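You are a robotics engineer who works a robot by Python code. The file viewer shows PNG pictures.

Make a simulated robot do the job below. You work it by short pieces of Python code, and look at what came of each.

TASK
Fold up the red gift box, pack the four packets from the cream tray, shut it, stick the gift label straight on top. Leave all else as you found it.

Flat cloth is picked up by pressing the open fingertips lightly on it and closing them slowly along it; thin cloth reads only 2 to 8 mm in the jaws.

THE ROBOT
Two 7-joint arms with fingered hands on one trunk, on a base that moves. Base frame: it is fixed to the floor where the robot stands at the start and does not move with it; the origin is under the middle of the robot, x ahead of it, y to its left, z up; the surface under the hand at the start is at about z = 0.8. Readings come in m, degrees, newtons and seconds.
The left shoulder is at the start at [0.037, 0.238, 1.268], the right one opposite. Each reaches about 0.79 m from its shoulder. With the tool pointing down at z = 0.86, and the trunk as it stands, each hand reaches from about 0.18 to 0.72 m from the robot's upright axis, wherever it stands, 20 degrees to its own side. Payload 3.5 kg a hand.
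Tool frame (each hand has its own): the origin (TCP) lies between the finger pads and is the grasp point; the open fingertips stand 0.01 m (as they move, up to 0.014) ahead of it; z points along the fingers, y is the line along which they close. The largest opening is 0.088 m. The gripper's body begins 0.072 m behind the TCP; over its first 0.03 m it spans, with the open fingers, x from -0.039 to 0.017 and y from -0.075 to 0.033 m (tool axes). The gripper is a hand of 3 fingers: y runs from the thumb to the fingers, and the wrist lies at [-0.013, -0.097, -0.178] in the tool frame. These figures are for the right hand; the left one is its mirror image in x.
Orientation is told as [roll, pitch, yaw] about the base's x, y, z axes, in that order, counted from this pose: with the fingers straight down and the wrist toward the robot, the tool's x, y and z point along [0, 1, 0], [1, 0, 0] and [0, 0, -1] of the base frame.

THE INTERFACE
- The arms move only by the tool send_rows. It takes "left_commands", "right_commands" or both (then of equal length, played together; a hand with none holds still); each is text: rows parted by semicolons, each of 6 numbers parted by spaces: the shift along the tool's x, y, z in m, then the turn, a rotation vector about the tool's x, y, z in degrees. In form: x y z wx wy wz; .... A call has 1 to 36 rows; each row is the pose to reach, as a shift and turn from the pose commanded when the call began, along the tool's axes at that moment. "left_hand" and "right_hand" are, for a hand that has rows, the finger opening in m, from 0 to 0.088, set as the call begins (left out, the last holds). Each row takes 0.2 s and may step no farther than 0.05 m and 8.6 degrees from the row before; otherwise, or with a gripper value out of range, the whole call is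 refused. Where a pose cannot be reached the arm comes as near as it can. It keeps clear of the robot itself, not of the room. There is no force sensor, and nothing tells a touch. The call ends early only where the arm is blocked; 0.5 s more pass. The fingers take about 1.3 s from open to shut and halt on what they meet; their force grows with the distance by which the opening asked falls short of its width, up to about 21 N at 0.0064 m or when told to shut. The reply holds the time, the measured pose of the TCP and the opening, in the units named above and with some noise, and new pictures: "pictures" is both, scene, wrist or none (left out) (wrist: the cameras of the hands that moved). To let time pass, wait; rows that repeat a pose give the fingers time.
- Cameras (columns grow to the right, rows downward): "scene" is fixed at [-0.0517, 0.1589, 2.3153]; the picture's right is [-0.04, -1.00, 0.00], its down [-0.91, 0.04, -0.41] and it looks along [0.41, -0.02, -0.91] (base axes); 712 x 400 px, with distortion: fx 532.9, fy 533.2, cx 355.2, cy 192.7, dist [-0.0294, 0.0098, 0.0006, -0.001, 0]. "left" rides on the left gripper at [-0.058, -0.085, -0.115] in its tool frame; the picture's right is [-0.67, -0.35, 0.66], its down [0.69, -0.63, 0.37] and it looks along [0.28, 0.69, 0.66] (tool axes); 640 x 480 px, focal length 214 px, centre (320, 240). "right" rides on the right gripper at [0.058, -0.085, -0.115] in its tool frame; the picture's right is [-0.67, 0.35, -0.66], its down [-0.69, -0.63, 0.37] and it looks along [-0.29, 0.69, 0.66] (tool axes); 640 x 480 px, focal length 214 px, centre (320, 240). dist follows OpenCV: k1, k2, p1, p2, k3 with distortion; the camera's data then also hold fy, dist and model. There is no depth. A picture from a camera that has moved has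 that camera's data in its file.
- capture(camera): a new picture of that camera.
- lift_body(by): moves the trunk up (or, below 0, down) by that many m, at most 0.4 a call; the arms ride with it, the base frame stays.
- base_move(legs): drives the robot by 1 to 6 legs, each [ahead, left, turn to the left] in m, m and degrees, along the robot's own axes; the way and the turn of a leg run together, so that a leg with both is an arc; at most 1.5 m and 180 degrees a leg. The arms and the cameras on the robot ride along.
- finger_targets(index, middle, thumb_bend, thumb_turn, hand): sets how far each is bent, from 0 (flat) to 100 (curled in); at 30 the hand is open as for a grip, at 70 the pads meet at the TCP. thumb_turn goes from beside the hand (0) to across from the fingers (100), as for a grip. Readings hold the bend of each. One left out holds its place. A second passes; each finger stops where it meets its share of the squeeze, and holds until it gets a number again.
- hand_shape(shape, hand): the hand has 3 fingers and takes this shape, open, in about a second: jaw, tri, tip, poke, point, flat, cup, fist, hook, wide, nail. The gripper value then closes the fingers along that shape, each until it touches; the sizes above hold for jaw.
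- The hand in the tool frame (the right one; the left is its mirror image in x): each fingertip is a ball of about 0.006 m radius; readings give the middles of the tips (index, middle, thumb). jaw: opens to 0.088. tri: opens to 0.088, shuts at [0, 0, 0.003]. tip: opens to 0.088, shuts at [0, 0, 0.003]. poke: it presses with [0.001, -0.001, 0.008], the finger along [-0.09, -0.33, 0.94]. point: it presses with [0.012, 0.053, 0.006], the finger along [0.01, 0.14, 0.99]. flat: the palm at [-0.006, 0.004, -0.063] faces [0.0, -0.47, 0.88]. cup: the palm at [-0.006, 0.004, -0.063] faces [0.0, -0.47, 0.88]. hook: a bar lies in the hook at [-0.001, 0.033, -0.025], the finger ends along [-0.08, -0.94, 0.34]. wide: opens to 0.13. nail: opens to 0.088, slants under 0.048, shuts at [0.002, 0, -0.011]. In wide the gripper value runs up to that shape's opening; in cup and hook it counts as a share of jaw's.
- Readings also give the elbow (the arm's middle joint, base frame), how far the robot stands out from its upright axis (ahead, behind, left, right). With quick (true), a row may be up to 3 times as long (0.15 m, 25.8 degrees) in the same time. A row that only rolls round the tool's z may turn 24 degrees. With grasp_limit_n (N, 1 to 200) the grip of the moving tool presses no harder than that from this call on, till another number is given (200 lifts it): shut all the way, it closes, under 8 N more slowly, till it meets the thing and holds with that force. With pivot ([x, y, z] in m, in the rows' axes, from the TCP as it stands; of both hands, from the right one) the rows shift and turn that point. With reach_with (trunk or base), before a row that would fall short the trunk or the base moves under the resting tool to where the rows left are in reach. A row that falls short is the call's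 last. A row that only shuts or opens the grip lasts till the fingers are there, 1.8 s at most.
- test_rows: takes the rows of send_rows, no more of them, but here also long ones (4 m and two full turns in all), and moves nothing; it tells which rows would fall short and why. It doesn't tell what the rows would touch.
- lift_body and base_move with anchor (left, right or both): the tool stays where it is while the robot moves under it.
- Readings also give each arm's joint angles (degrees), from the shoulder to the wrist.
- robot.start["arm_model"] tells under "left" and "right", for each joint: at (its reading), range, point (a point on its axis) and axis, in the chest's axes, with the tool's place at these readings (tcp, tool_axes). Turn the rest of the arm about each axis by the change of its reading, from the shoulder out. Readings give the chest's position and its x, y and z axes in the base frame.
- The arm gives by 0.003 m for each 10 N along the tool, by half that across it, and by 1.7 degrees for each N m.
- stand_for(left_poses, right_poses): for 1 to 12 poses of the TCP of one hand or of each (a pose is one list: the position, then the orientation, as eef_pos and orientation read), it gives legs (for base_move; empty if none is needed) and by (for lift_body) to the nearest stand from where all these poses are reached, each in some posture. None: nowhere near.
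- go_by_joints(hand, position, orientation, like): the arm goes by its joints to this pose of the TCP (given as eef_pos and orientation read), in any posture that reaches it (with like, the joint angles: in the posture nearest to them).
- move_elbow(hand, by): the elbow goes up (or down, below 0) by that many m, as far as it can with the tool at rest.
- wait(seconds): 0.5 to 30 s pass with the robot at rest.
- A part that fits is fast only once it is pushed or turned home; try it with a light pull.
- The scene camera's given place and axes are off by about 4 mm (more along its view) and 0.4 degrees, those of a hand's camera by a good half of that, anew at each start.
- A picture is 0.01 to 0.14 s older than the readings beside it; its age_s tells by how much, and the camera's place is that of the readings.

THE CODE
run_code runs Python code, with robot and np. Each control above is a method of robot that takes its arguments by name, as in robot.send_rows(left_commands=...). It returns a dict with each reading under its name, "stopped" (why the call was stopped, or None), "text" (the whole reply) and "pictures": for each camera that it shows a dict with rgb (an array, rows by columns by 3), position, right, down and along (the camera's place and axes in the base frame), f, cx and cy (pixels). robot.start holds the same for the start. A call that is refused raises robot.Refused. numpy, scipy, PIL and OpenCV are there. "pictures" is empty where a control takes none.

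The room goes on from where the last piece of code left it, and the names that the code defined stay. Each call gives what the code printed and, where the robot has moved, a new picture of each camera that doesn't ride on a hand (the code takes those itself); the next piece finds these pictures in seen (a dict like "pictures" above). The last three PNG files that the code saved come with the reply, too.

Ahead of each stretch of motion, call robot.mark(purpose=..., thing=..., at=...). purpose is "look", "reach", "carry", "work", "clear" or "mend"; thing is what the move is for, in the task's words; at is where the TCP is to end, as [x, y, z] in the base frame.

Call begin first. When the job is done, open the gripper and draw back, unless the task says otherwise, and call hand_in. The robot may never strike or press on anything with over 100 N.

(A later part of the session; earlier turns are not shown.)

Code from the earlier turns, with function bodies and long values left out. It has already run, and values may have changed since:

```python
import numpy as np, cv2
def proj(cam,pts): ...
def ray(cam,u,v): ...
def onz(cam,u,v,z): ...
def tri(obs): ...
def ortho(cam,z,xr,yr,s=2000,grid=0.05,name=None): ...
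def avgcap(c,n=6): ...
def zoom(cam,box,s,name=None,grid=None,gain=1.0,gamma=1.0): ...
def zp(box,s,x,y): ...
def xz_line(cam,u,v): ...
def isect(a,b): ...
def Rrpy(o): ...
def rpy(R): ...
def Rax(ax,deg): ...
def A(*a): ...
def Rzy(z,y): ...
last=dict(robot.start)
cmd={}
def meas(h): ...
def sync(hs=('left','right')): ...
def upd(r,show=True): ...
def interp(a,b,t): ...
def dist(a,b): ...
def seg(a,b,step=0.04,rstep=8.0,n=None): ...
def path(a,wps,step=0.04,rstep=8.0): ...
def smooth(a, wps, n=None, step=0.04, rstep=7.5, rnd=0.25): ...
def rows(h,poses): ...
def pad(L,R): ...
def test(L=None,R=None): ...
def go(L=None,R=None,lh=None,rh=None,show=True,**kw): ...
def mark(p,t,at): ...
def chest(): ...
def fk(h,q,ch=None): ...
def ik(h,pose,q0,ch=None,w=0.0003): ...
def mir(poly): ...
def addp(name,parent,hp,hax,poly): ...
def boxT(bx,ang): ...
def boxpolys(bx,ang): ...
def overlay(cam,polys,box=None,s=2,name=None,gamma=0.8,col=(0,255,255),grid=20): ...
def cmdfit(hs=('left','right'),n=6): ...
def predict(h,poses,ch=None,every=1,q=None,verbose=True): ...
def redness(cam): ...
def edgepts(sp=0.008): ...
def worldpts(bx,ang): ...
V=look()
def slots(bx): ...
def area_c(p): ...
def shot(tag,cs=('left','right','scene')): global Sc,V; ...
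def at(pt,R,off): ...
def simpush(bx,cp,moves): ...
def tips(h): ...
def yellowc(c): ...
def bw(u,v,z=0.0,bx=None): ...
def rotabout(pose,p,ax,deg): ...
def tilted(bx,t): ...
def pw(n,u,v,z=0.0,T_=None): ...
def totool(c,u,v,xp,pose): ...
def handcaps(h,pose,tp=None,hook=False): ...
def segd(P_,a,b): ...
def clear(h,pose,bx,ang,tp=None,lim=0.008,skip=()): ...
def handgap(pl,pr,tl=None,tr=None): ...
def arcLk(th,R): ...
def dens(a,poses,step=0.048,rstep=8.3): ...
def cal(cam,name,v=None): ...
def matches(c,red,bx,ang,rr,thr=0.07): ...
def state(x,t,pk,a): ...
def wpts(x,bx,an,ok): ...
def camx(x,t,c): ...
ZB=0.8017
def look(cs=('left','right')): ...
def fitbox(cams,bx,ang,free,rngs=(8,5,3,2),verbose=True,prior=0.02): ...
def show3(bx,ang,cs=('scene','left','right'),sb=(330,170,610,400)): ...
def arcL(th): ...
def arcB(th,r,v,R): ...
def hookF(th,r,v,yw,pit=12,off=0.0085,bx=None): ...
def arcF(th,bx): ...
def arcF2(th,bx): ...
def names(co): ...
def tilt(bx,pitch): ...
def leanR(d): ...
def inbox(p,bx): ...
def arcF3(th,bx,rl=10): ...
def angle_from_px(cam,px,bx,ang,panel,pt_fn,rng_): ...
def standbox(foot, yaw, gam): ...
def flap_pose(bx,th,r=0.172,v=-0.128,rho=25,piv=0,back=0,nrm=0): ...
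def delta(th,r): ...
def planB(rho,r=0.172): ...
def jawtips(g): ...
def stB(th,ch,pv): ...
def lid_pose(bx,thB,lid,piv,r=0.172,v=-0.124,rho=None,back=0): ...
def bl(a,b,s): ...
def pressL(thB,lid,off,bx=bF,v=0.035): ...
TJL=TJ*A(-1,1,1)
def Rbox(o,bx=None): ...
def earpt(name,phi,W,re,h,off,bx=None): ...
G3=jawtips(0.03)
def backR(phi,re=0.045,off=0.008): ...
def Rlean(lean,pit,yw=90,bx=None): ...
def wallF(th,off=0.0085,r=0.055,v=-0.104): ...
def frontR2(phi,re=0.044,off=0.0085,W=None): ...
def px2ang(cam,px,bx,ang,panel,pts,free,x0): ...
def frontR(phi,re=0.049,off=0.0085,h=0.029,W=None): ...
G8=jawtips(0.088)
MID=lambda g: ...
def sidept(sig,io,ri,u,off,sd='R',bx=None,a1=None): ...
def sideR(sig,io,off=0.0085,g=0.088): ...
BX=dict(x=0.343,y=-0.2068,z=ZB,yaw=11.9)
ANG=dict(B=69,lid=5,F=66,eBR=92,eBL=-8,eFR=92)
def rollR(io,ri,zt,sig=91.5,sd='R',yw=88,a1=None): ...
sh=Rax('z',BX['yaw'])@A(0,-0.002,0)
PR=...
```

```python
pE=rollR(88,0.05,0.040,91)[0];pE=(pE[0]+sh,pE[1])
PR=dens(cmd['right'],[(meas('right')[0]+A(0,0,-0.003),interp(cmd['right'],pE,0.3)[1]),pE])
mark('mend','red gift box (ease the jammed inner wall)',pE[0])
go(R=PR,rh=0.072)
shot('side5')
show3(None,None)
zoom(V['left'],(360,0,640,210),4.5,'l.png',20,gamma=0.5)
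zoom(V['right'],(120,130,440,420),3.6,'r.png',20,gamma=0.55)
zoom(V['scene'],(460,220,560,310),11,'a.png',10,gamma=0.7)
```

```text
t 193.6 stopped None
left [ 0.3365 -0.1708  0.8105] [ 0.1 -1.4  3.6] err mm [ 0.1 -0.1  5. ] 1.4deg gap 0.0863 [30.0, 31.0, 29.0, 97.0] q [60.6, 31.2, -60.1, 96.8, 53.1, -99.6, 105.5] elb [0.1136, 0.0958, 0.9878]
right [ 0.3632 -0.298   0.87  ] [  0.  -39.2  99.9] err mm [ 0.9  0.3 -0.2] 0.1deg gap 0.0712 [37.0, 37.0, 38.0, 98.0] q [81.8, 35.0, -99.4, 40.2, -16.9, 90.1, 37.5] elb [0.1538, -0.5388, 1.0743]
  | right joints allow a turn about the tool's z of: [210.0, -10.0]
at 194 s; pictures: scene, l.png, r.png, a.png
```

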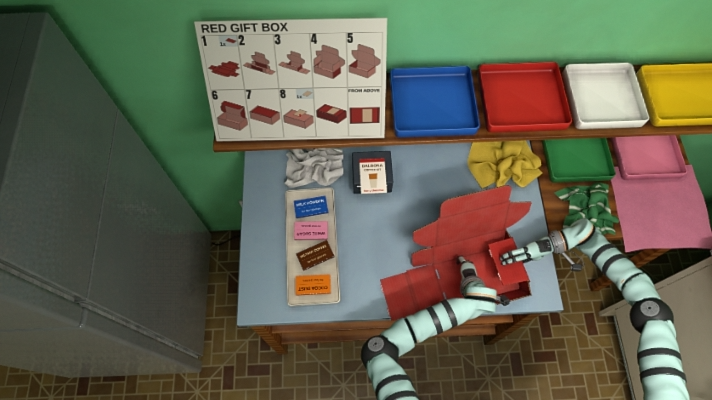

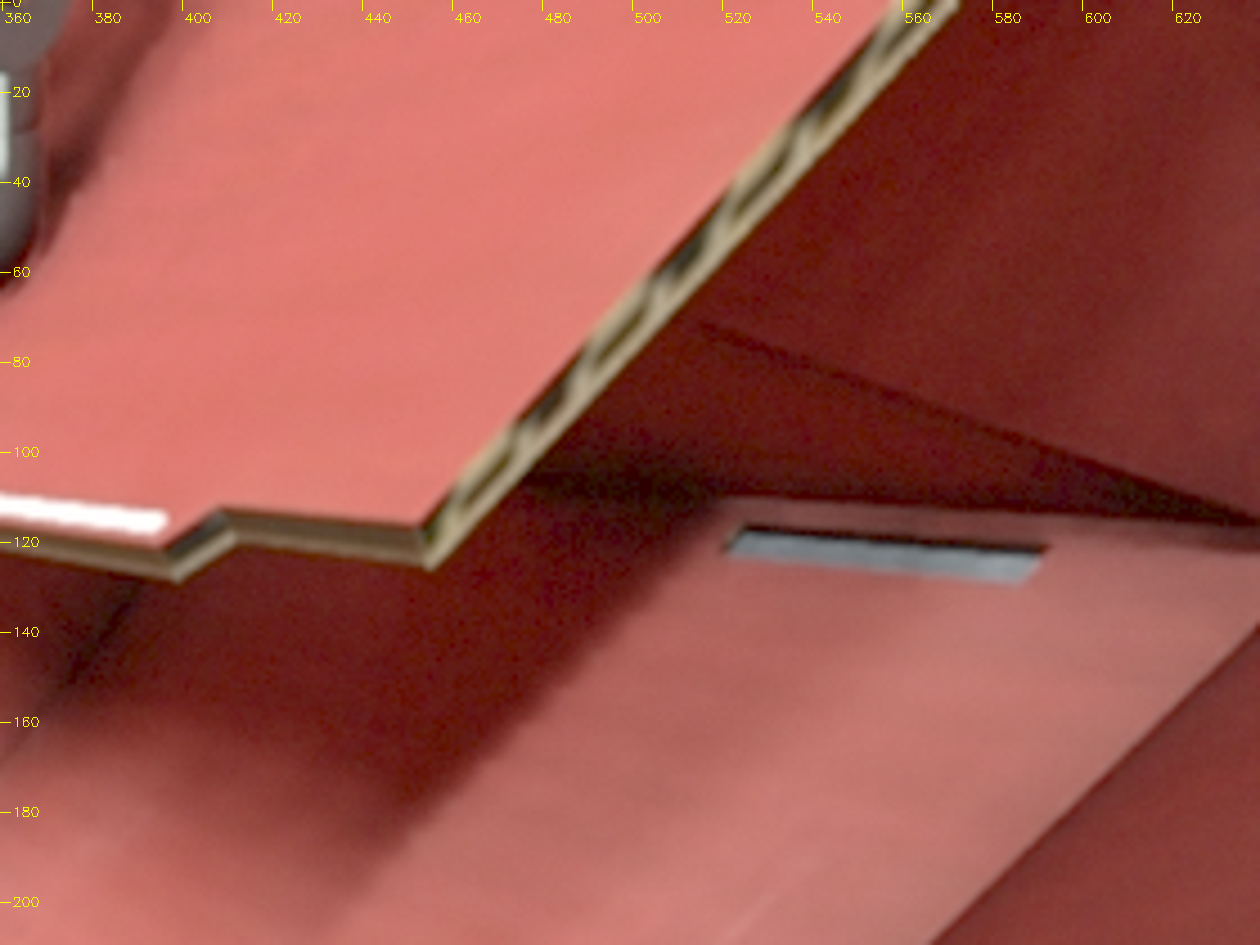

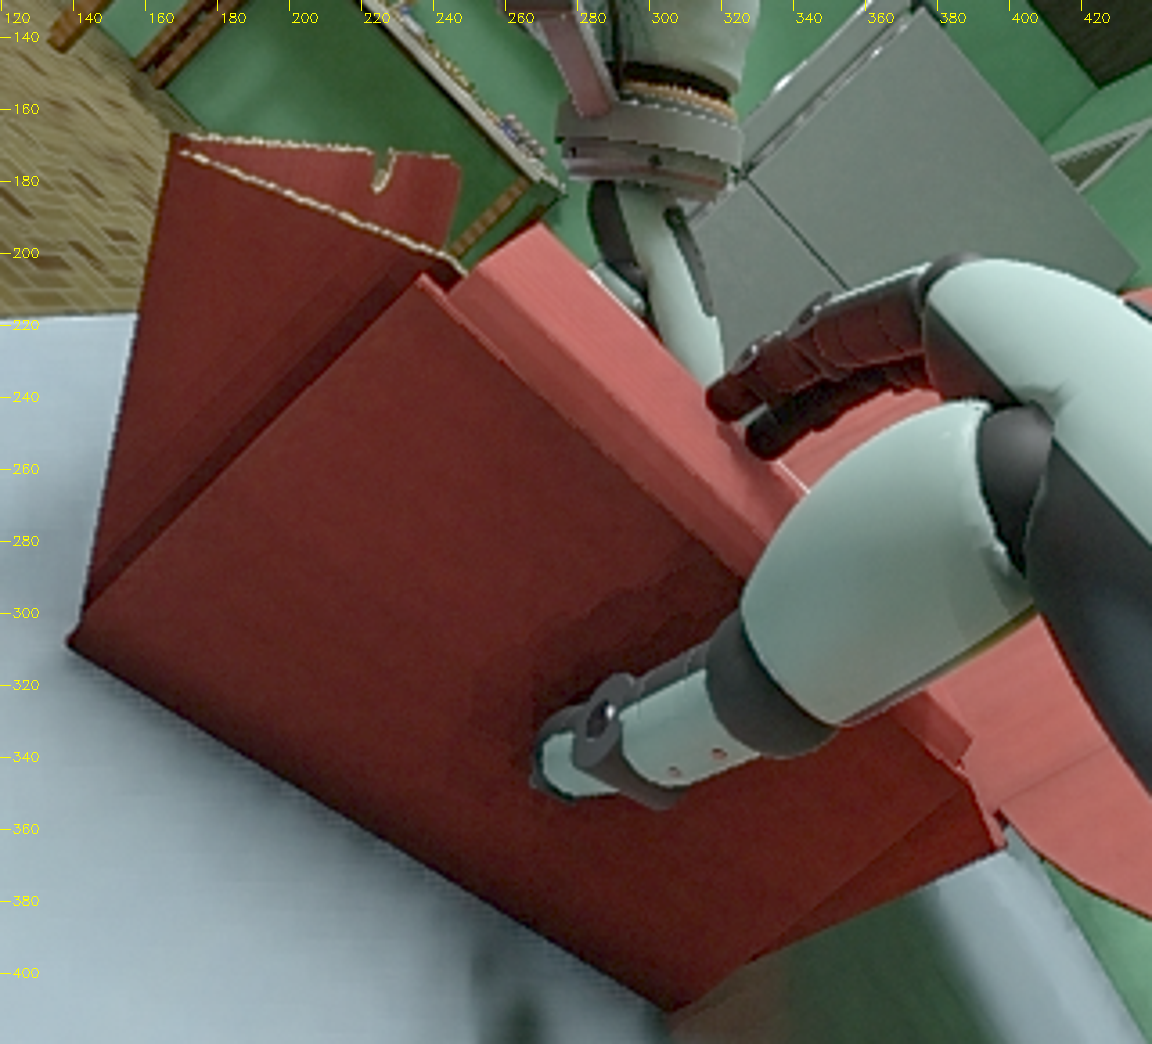

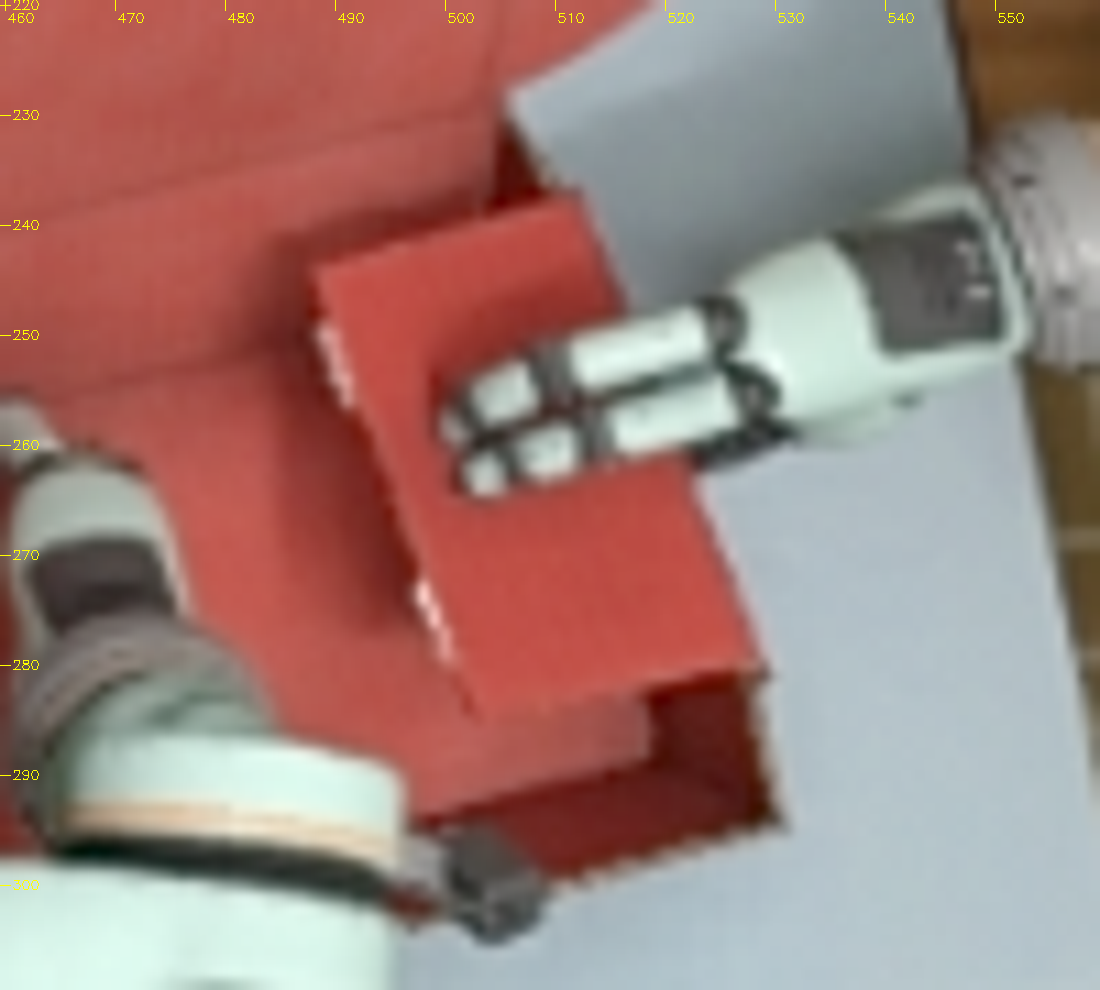

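```python
MX=np.diag([-1.,1,1]);MY=np.diag([1.,-1,1])
def mirp(p,bx=None):
    Rb,t=boxT(bx or BX,{})['base'];Q=Rb@MY@Rb.T
    return (t+Q@(p[0]-t),Q@p[1]@MX)
G3L=G3*A(-1,1,1)
ANG=dict(B=69,lid=5,F=66,eBR=72,eFR=72,eBL=-8,eFL=-2,SR=56,spR=27,IR=27)
HR=(bw(0.0,-0.022,0,BX),Rbox([0,0,10]));HR[0][2]=0.8055
r0=cmd['right'];Rb_=Rax('z',BX['yaw'])
wR=[(r0[0]+Rb_@A(0,-0.04,0.012),r0[1]),(r0[0]+Rb_@A(-0.01,-0.085,0.06),interp(r0,HR,0.08)[1]),(bw(-0.05,-0.17,0.185,BX),interp(r0,HR,0.5)[1]),(bw(-0.012,-0.035,0.14,BX),interp(r0,HR,0.92)[1]),(HR[0]+A(0,0,0.012),HR[1])]
PR=smooth(r0,wR,step=0.045)+[(HR[0]+A(0,0,0.004),HR[1]),HR]
l0=cmd['left'];pbL=mirp(backR(-8,off=0.02)[0])
wL=[(l0[0]+Rb_@A(0,0.008,0.04),l0[1]),(bw(0.005,0.15,0.065,BX),interp(l0,pbL,0.6)[1]),(pbL[0]+Rb_@A(-0.035,0.07,0.03),pbL[1]),(pbL[0]+Rb_@A(0.002,0.062,0.022),pbL[1]),pbL]
PL=[l0]*4+smooth(l0,wL,step=0.032)
print(len(PL),len(PR))
PL2,PR2=pad(PL,PR)
for i,(p,q_) in enumerate(zip(PR2,PL2)):
    print(i,p[0].round(3),clear('right',p,BX,ANG,G8,lim=0.014),'|',q_[0].round(3),clear('left',q_,BX,ANG,G3L if i>4 else TJL,lim=0.014),'|',np.round(handgap(q_,p,G3L,G8)[0],3))
print(test(L=PL,R=PR)[:60]);o=predict('right',PR);o=predict('left',PL)
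```

```text
16 17
0 [ 0.367 -0.323  0.878] palm/IR:-9 index1/IR:-8 middle1/IR:-6 thumb3/SR:2 thumb3/spR:2 thumb3/IR:4 thumb2/IR:9 thumb2/spR:10 thumb1/IR:13 thumb2/SR:14 | [ 0.336 -0.171  0.806] middle3/base:-5 index3/base:-4 middle3/TABLE:-4 thumb3/base:-4 index3/TABLE:-3 thumb3/TABLE:-2 middle3/B:8 middle2/base:10 thumb3/F:10 index2/base:11 index3/B:11 middle2/B:11 index2/B:12 middle2/TABLE:12 index2/TABLE:13 | 0.092
1 [ 0.37  -0.359  0.905] middle2/IR:0 index2/IR:2 middle3/IR:2 index3/IR:4 index1/IR:12 middle1/IR:12 | [ 0.336 -0.171  0.806] middle3/base:-5 index3/base:-4 middle3/TABLE:-4 thumb3/base:-4 index3/TABLE:-3 thumb3/TABLE:-2 middle3/B:8 middle2/base:10 thumb3/F:10 index2/base:11 index3/B:11 middle2/B:11 index2/B:12 middle2/TABLE:12 index2/TABLE:13 | 0.115
2 [ 0.365 -0.378  0.931] middle3/IR:6 index3/IR:7 | [ 0.336 -0.171  0.806] middle3/base:-5 index3/base:-4 middle3/TABLE:-4 thumb3/base:-4 index3/TABLE:-3 thumb3/TABLE:-2 middle3/B:8 middle2/base:10 thumb3/F:10 index2/base:11 index3/B:11 middle2/B:11 index2/B:12 middle2/TABLE:12 index2/TABLE:13 | 0.13
3 [ 0.358 -0.382  0.946]  | [ 0.336 -0.171  0.806] middle3/base:-5 index3/base:-4 middle3/TABLE:-4 thumb3/base:-4 index3/TABLE:-3 thumb3/TABLE:-2 middle3/B:8 middle2/base:10 thumb3/F:10 index2/base:11 index3/B:11 middle2/B:11 index2/B:12 middle2/TABLE:12 index2/TABLE:13 | 0.135
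4 [ 0.349 -0.384  0.959]  | [ 0.336 -0.167  0.823] middle3/base:11 index3/base:12 thumb3/base:12 middle3/B:13 middle3/TABLE:13 | 0.134
5 [ 0.342 -0.38   0.968]  | [ 0.333 -0.15   0.844]  | 0.145
6 [ 0.337 -0.371  0.973]  | [ 0.328 -0.123  0.853]  | 0.169
7 [ 0.334 -0.356  0.974]  | [ 0.324 -0.095  0.859]  | 0.194
8 [ 0.333 -0.335  0.97 ]  | [ 0.322 -0.066  0.863]  | 0.214
9 [ 0.334 -0.308  0.962] thumb3/IR:9 | [ 0.325 -0.037  0.865]  | 0.23
10 [ 0.336 -0.279  0.949]  | [ 0.332 -0.009  0.864]  | 0.24
11 [ 0.339 -0.252  0.923]  | [0.345 0.017 0.861]  | 0.234
12 [ 0.343 -0.237  0.882]  | [0.369 0.026 0.856]  | 0.221
13 [ 0.346 -0.231  0.837]  | [0.384 0.005 0.846]  | 0.189
14 [ 0.348 -0.228  0.818] thumb3/base:6 index3/base:7 middle3/base:7 index3/TABLE:9 middle3/TABLE:9 thumb3/TABLE:9 middle3/B:12 thumb3/F:14 | [ 0.39  -0.022  0.836] index3/eBL:10 middle3/eBL:11 index2/eBL:13 | 0.159
15 [ 0.348 -0.228  0.81 ] thumb3/base:-2 index3/base:-1 middle3/base:-1 index3/TABLE:1 middle3/TABLE:1 thumb3/TABLE:1 middle3/B:10 thumb3/F:10 index3/B:12 middle2/B:13 | [ 0.392 -0.034  0.832] index3/eBL:13 middle3/TABLE:13 middle3/eBL:13 thumb3/eBL:13 middle2/eBL:14 | 0.147
16 [ 0.348 -0.228  0.806] index3/base:-5 middle3/base:-5 thumb3/base:-5 index3/TABLE:-3 middle3/TABLE:-3 thumb3/TABLE:-3 middle3/B:9 thumb3/F:10 index2/base:11 index3/B:11 middle2/B:11 middle2/base:11 index2/B:13 index2/TABLE:13 middle2/TABLE:13 | [ 0.392 -0.034  0.832] index3/eBL:13 middle3/TABLE:13 middle3/eBL:13 thumb3/eBL:13 middle2/eBL:14 | 0.146
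every row is in reach
left fingertips at the last pose, as n
right max err 0.1mm 0.0deg elbow z min 1.076 end [ 0.157 -0.397  1.222] wrist z 0.955 1.119 q [ 118.   15. -141.   86.   46.  -23.  132.]
left max err 0.0mm 0.0deg elbow z min 0.982 end [0.035 0.204 0.982] wrist z 0.972 1.031 q [ 43.  50. -36.  88.  74. -52.  74.]
at 194 s; pictures: scene
```

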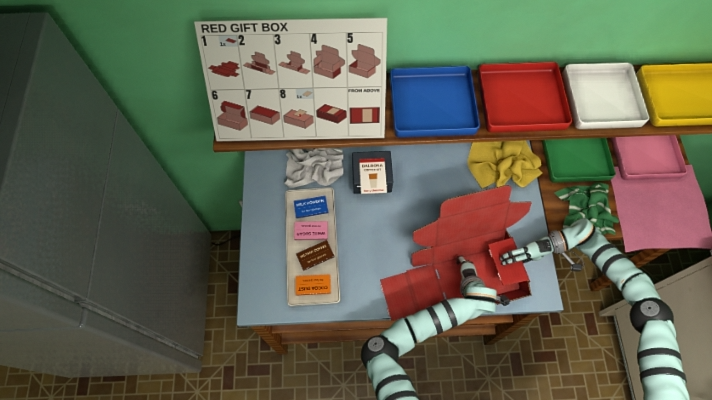

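```python
import inspect
print(BX,ANG)
print(len(PL),len(PR))
for l,r in zip(PL,PR):
    print(np.round(l[0],3),np.round(rpy(l[1]),0),'|',np.round(r[0],3),np.round(rpy(r[1]),0))
```

```text
{'x': 0.343, 'y': -0.2068, 'z': 0.8017, 'yaw': 11.9} {'B': 69, 'lid': 5, 'F': 66, 'eBR': 72, 'eFR': 72, 'eBL': -8, 'eFL': -2, 'SR': 56, 'spR': 27, 'IR': 27}
16 17
[ 0.336 -0.171  0.806] [0. 0. 3.] | [ 0.367 -0.323  0.878] [  0. -39. 100.]
[ 0.336 -0.171  0.806] [0. 0. 3.] | [ 0.37  -0.359  0.905] [  1. -38.  96.]
[ 0.336 -0.171  0.806] [0. 0. 3.] | [ 0.365 -0.378  0.931] [  3. -35.  89.]
[ 0.336 -0.171  0.806] [0. 0. 3.] | [ 0.358 -0.382  0.946] [  5. -32.  81.]
[ 0.336 -0.167  0.823] [-0.  0.  3.] | [ 0.349 -0.384  0.959] [  7. -28.  74.]
[ 0.333 -0.15   0.844] [-3.  0.  4.] | [ 0.342 -0.38   0.968] [  7. -24.  67.]
[ 0.328 -0.123  0.853] [-9.  1.  6.] | [ 0.337 -0.371  0.973] [  7. -21.  61.]
[ 0.324 -0.095  0.859] [-16.   2.   7.] | [ 0.334 -0.356  0.974] [  7. -17.  54.]
[ 0.322 -0.066  0.863] [-22.   4.   9.] | [ 0.333 -0.335  0.97 ] [  7. -14.  48.]
[ 0.325 -0.037  0.865] [-28.   5.  10.] | [ 0.334 -0.308  0.962] [  6. -10.  42.]
[ 0.332 -0.009  0.864] [-33.   6.  11.] | [ 0.336 -0.279  0.949] [ 4. -7. 36.]
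[0.345 0.017 0.861] [-38.   7.  12.] | [ 0.339 -0.252  0.923] [ 2. -3. 29.]
[0.369 0.026 0.856] [-40.   8.  12.] | [ 0.343 -0.237  0.882] [ 1. -1. 25.]
[0.384 0.005 0.846] [-40.   8.  12.] | [ 0.346 -0.231  0.837] [ 0. -0. 23.]
[ 0.39  -0.022  0.836] [-40.   8.  12.] | [ 0.348 -0.228  0.818] [ 0.  0. 22.]
[ 0.392 -0.034  0.832] [-40.   8.  12.] | [ 0.348 -0.228  0.81 ] [ 0.  0. 22.]
at 194 s; pictures: none, as the robot has not moved
```

```python
shot('c0')
```

```text
at 194 s; pictures: none, as the robot has not moved
```

```python
zoom(V['left'],(0,0,640,480),1.6,'l.png',gamma=0.8);zoom(V['right'],(0,0,640,480),1.6,'r.png',gamma=0.8);zoom(V['scene'],(200,100,640,400),2.4,'s.png',gamma=0.8);
```

```text
at 194 s; pictures: l.png, r.png, s.png
```

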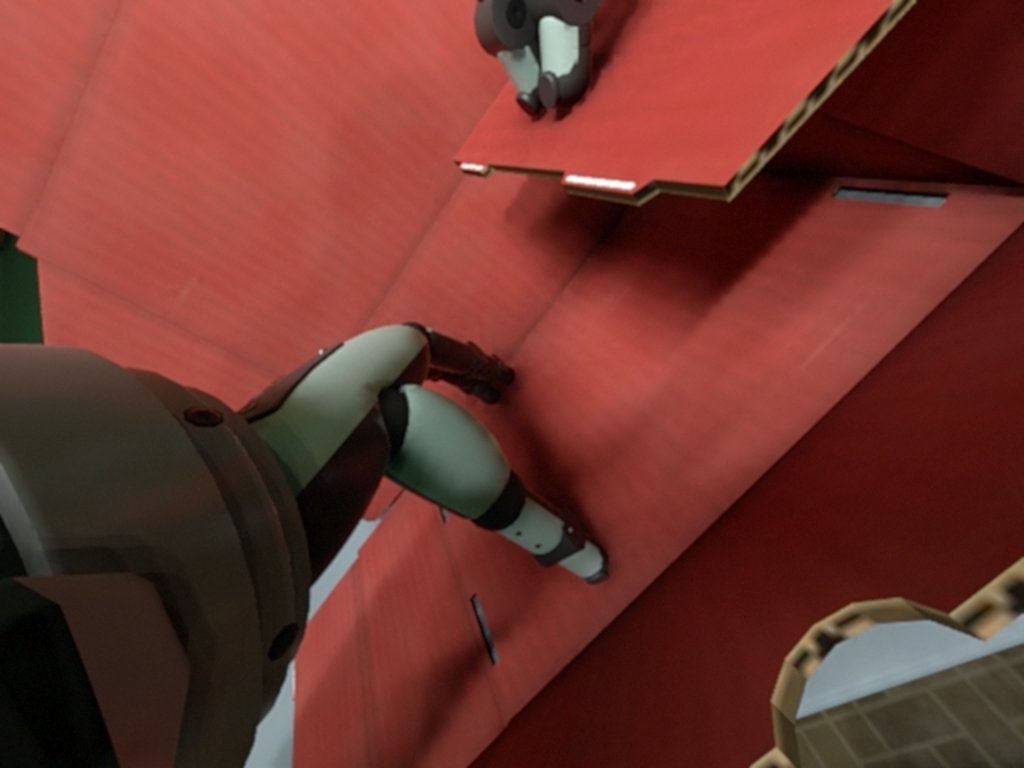

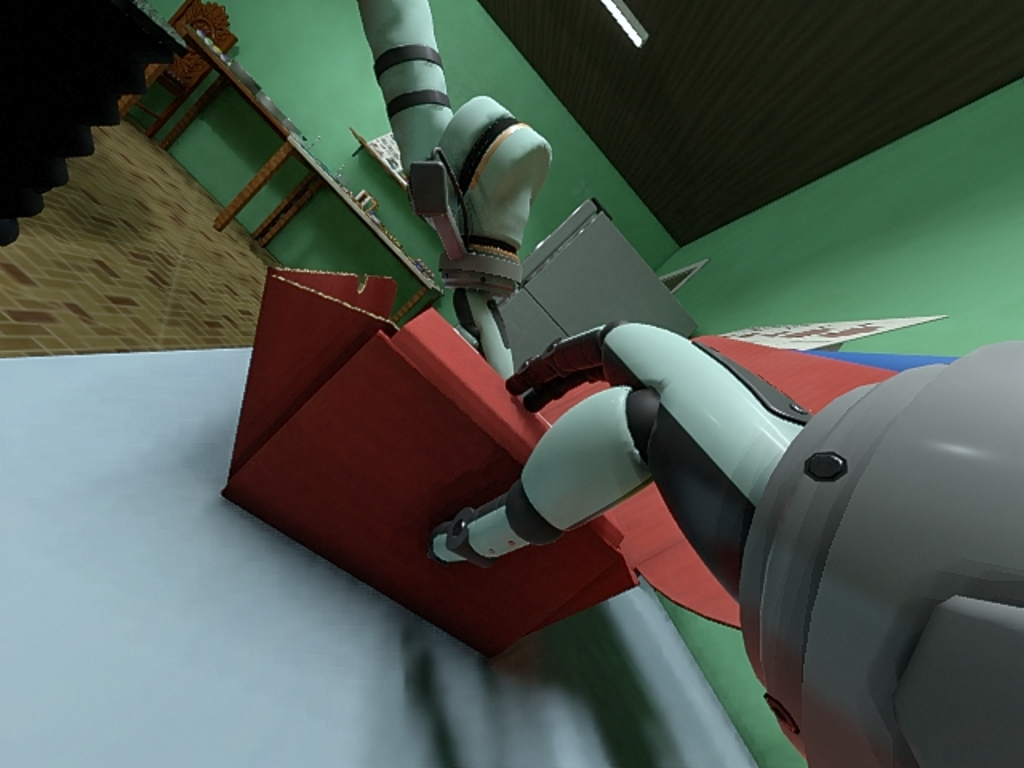

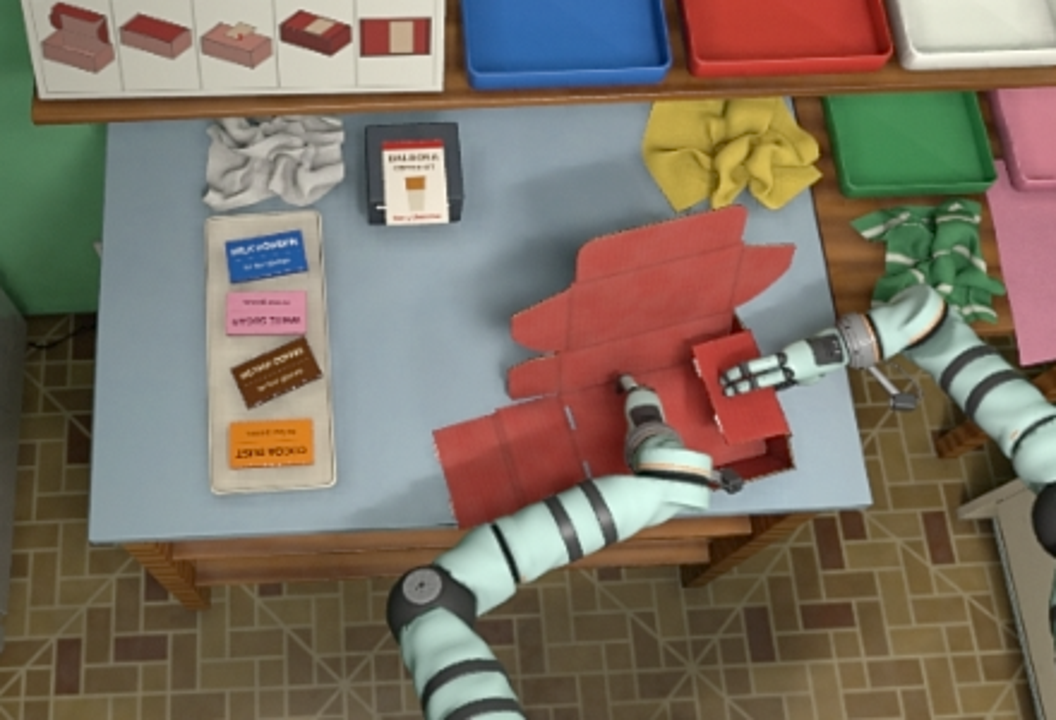

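```python
bump=[0,0,0,0,0,0.003,0.007,0.012,0.016,0.018,0.016,0.010,0.004,0,0,0,0]
PR2=[(p[0]+A(0,0,b),p[1]) for p,b in zip(PR,bump)]
print([round(dist(PR2[i],PR2[i+1])[0],3) for i in range(len(PR2)-1)])
angr=dict(ANG)
for i,p in enumerate(PR2): print(i,clear('right',p,BX,angr,lim=0.014),'|',clear('left',PL[min(i,len(PL)-1)],BX,angr,lim=0.012), round(handgap(PL[min(i,len(PL)-1)],p)[0],3))
print(PR2[-1][0],test(PL,PR2))
```

```text
[np.float64(0.044), np.float64(0.032), np.float64(0.018), np.float64(0.015), np.float64(0.015), np.float64(0.014), np.float64(0.017), np.float64(0.021), np.float64(0.028), np.float64(0.033), np.float64(0.042), np.float64(0.05), np.float64(0.049), np.float64(0.02), np.float64(0.008), np.float64(0.004)]
0 palm/IR:-9 index1/IR:-8 middle1/IR:-7 thumb3/SR:-4 thumb3/spR:-4 thumb3/IR:-1 thumb2/IR:8 thumb2/spR:9 thumb1/IR:12 thumb2/SR:13 | middle3/base:-6 index3/base:-5 middle3/TABLE:-5 thumb3/base:-5 index3/TABLE:-3 thumb3/TABLE:-3 index3/B:9 middle2/base:9 middle3/B:9 index2/base:10 thumb3/F:10 index2/B:11 middle2/TABLE:11 0.095
1 middle2/IR:-5 index2/IR:-2 middle3/IR:-2 index3/IR:0 index1/IR:10 middle1/IR:10 | middle3/base:-6 index3/base:-5 middle3/TABLE:-5 thumb3/base:-5 index3/TABLE:-3 thumb3/TABLE:-3 index3/B:9 middle2/base:9 middle3/B:9 index2/base:10 thumb3/F:10 index2/B:11 middle2/TABLE:11 0.118
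2 index3/IR:2 middle3/IR:2 | middle3/base:-6 index3/base:-5 middle3/TABLE:-5 thumb3/base:-5 index3/TABLE:-3 thumb3/TABLE:-3 index3/B:9 middle2/base:9 middle3/B:9 index2/base:10 thumb3/F:10 index2/B:11 middle2/TABLE:11 0.132
3  | middle3/base:-6 index3/base:-5 middle3/TABLE:-5 thumb3/base:-5 index3/TABLE:-3 thumb3/TABLE:-3 index3/B:9 middle2/base:9 middle3/B:9 index2/base:10 thumb3/F:10 index2/B:11 middle2/TABLE:11 0.136
4  | middle3/base:10 index3/base:11 thumb3/base:12 0.135
5  |  0.148
6  |  0.172
7  |  0.196
8  |  0.216
9  |  0.23
10  |  0.24
11  |  0.241
12  |  0.223
13  |  0.19
14 index3/base:6 middle3/base:6 thumb3/base:6 index3/TABLE:8 middle3/TABLE:8 thumb3/TABLE:9 |  0.161
15 index3/base:-2 middle3/base:-2 thumb3/base:-2 index3/TABLE:0 middle3/TABLE:0 thumb3/TABLE:1 index2/base:13 middle2/base:13 | middle3/TABLE:9 0.148
16 index3/base:-6 thumb3/base:-6 middle3/base:-5 index3/TABLE:-4 middle3/TABLE:-4 thumb3/TABLE:-3 index2/base:9 middle2/base:9 index2/TABLE:12 middle2/TABLE:12 | middle3/TABLE:9 0.148
[ 0.3475 -0.2283  0.8055] every row is in reach
left fingertips at the last pose, as now bent (base frame): [[0.442, -0.028, 0.826], [0.437, -0.018, 0.816], [0.342, -0.045, 0.838]]
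right fingertips at the last pose, as now bent (base frame): [[0.385, -0.208, 0.803], [0.391, -0.22, 0.803], [0.308, -0.244, 0.804]]
at 194 s; pictures: scene
```

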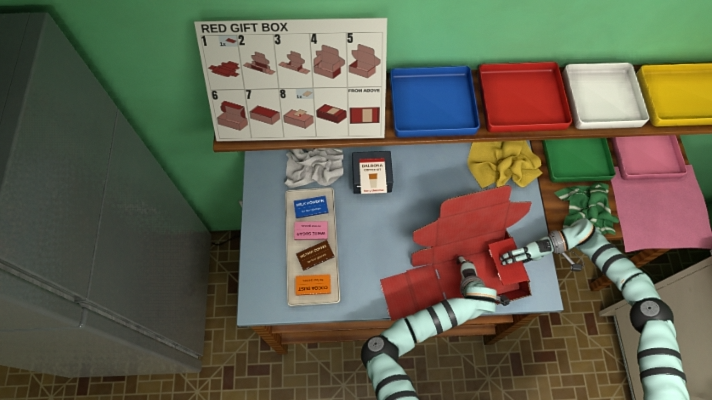

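```python
robot.mark(purpose='clear',thing='red gift box',at=[float(v) for v in PR2[4][0]])
go(PL[:5],PR2[:5],rh=0.088)
shot('c1')
bx1,an1=fitbox([V['scene'],V['left'],V['right']],BX,ANG,['x','y','yaw','B','F','SR','IR','eBL','eFL','lid'])
show3(bx1,an1)
```

```text
t 195.9 stopped None
left [ 0.3345 -0.1687  0.8217] [ 0.  -0.1  3.6] err mm [-1.2 -1.4 -0.8] 0.1deg gap 0.0803 [30.0, 30.0, 35.0, 97.0] q [61.0, 32.0, -58.7, 97.9, 56.4, -101.5, 105.3] elb [0.1129, 0.101, 0.9899]
right [ 0.3493 -0.3831  0.9596] [  6.6 -28.   74.5] err mm [-0.   0.4  0.8] 0.3deg gap 0.0856 [32.0, 30.0, 30.0, 97.0] q [96.4, 66.6, -106.3, 82.9, -5.8, 52.0, 67.9] elb [0.0978, -0.6576, 1.1976]
  | left joints allow a turn about the tool's z of: [150.0, -70.0] / right joints allow a turn about the tool's z of: [190.0, -360.0]
fit {'x': 0.3426, 'y': -0.2066, 'z': 0.8017, 'yaw': 11.8} {'B': 67.8, 'lid': 5.3, 'F': 65.2, 'eBR': 72.0, 'eFR': 72.0, 'eBL': -8.3, 'eFL': -3.0, 'SR': 51.8, 'spR': 27.0, 'IR': 34.1} n [223, 15, 114] med 0.32
at 197 s; pictures: scene, a.png, l.png, r.png
```

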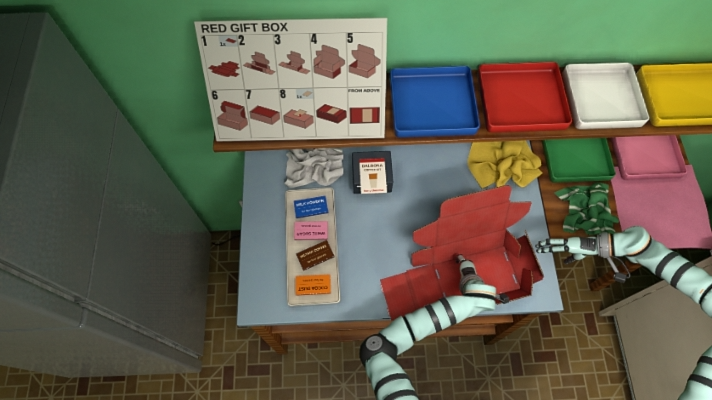

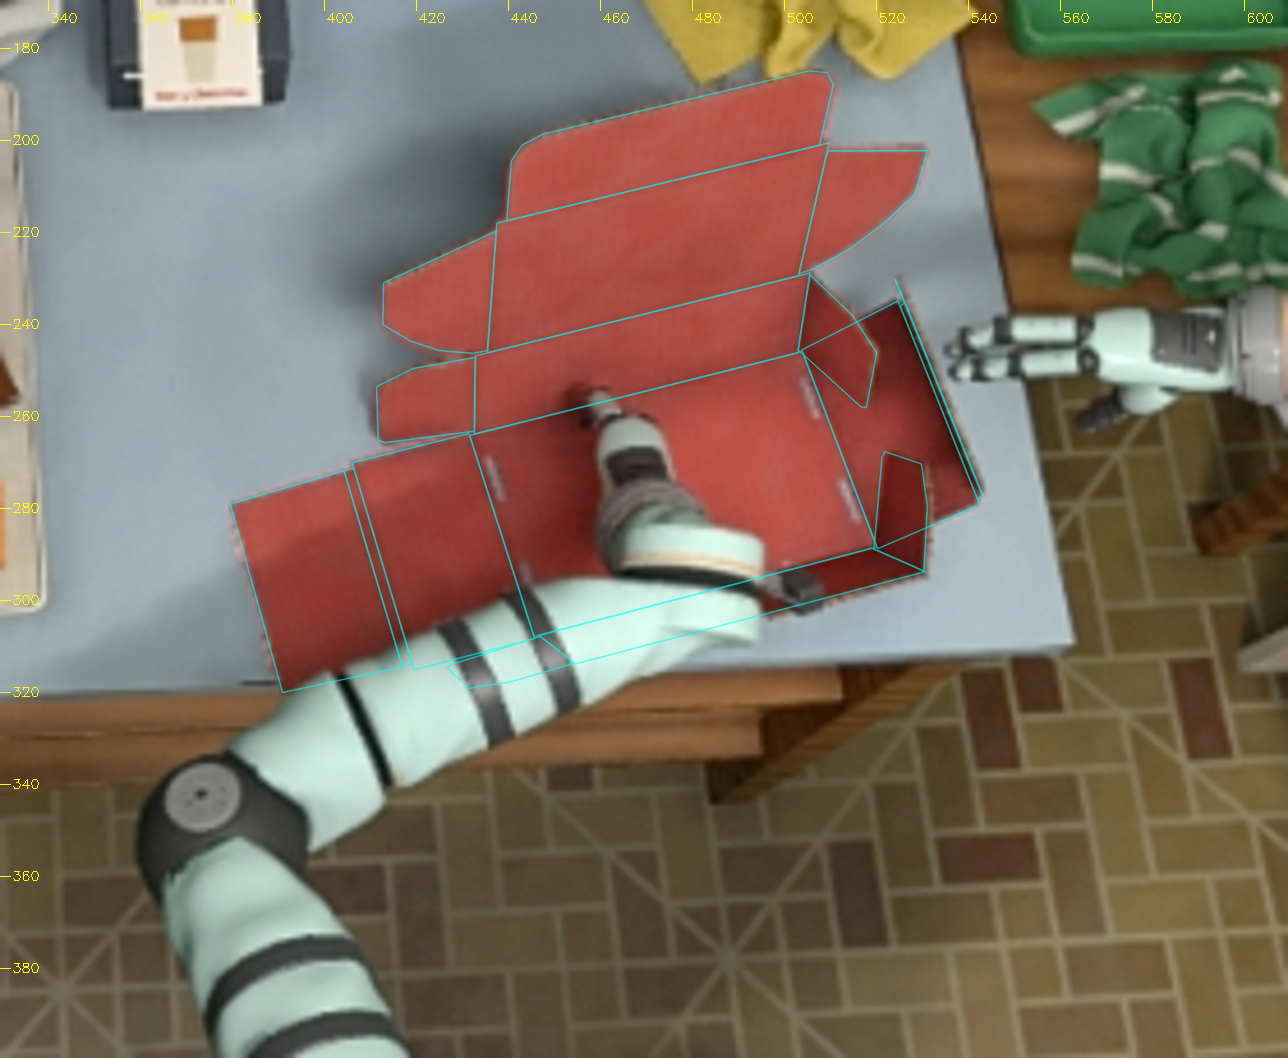

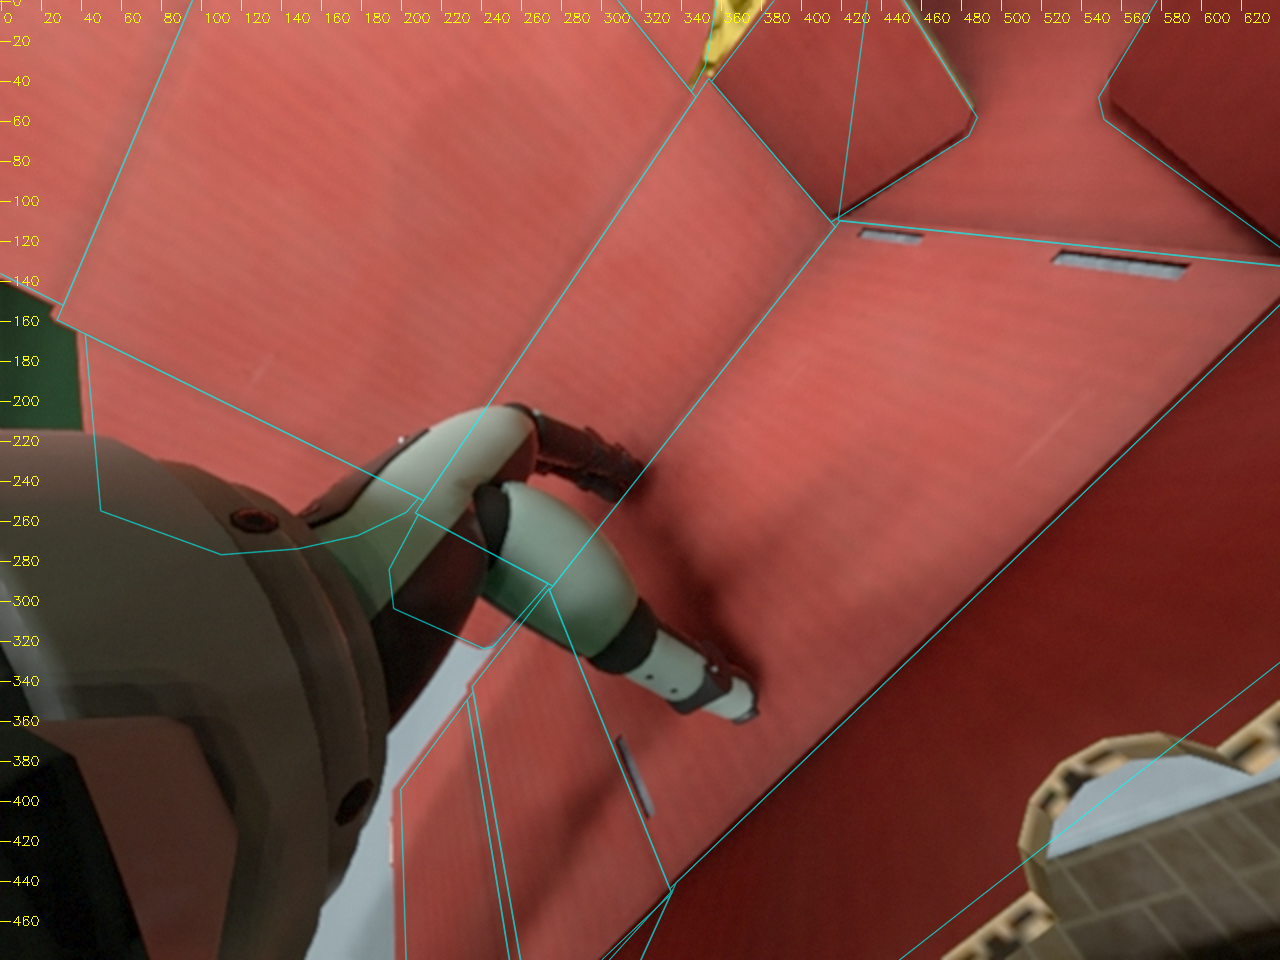

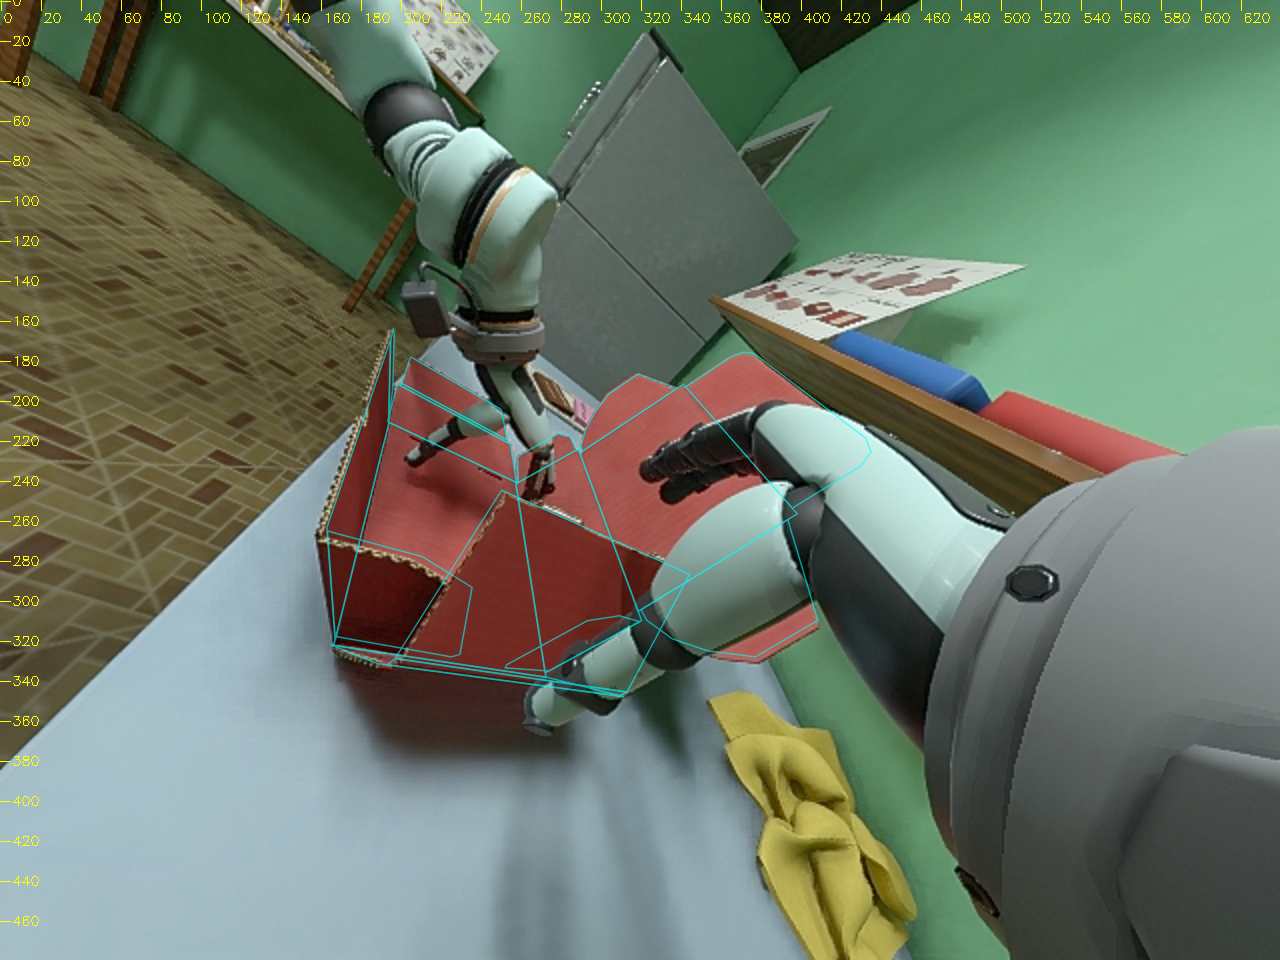

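```python
ANG=dict(an1)
c=[clear('right',p,BX,ANG,lim=0.014) for p in PR2[5:14]];print(c)
assert not any(c)
robot.mark(purpose='reach',thing='red gift box: base and back left ear',at=[float(v) for v in PL[-1][0]])
go(PL[5:],PR2[5:],lh=0.03)
shot('c2')
bx1,an1=fitbox([V['scene'],V['left'],V['right']],BX,ANG,['x','y','yaw','B','F','SR','IR','eBL','eFL','lid'])
show3(bx1,an1)
print(inbox(tips('left'),BX).round(4),inbox(tips('right'),BX).round(4))
```

```text
['', '', '', '', '', '', '', '', '']
t 200.1 stopped None
left [ 0.3921 -0.0331  0.8317] [-39.7   8.   11.8] err mm [ 0.2  0.6 -0.1] 0.3deg gap 0.0303 [57.0, 57.0, 56.0, 100.0] q [44.1, 51.5, -38.7, 88.4, 73.5, -50.1, 75.5] elb [0.0364, 0.2107, 0.9896]
right [ 0.3506 -0.2255  0.8121] [-0.3 -1.1 21.6] err mm [3.1 2.8 6.6] 1.2deg gap 0.0849 [32.0, 31.0, 29.0, 97.0] q [115.4, 19.4, -134.9, 87.3, 50.0, -28.8, 124.3] elb [0.1628, -0.4176, 1.2179]
  | left joints allow a turn about the tool's z of: [20.0, -120.0] / right joints allow a turn about the tool's z of: [100.0, -100.0]
fit {'x': 0.3432, 'y': -0.2058, 'z': 0.8017, 'yaw': 11.9} {'B': 68.5, 'lid': 4.5, 'F': 63.7, 'eBR': 72.0, 'eFR': 72.0, 'eBL': -8.5, 'eFL': 1.6, 'SR': 50.2, 'spR': 27.0, 'IR': 36.0} n [192, 35, 20] med 0.32
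[[0.1051 0.1536 0.0284]
 [0.1032 0.1649 0.0184]
 [0.0628 0.1591 0.0311]] [[ 0.0522 -0.0069  0.0096]
 [ 0.054  -0.0225  0.0086]
 [-0.046  -0.0281  0.0079]]
at 200 s; pictures: scene, a.png, l.png, r.png
```

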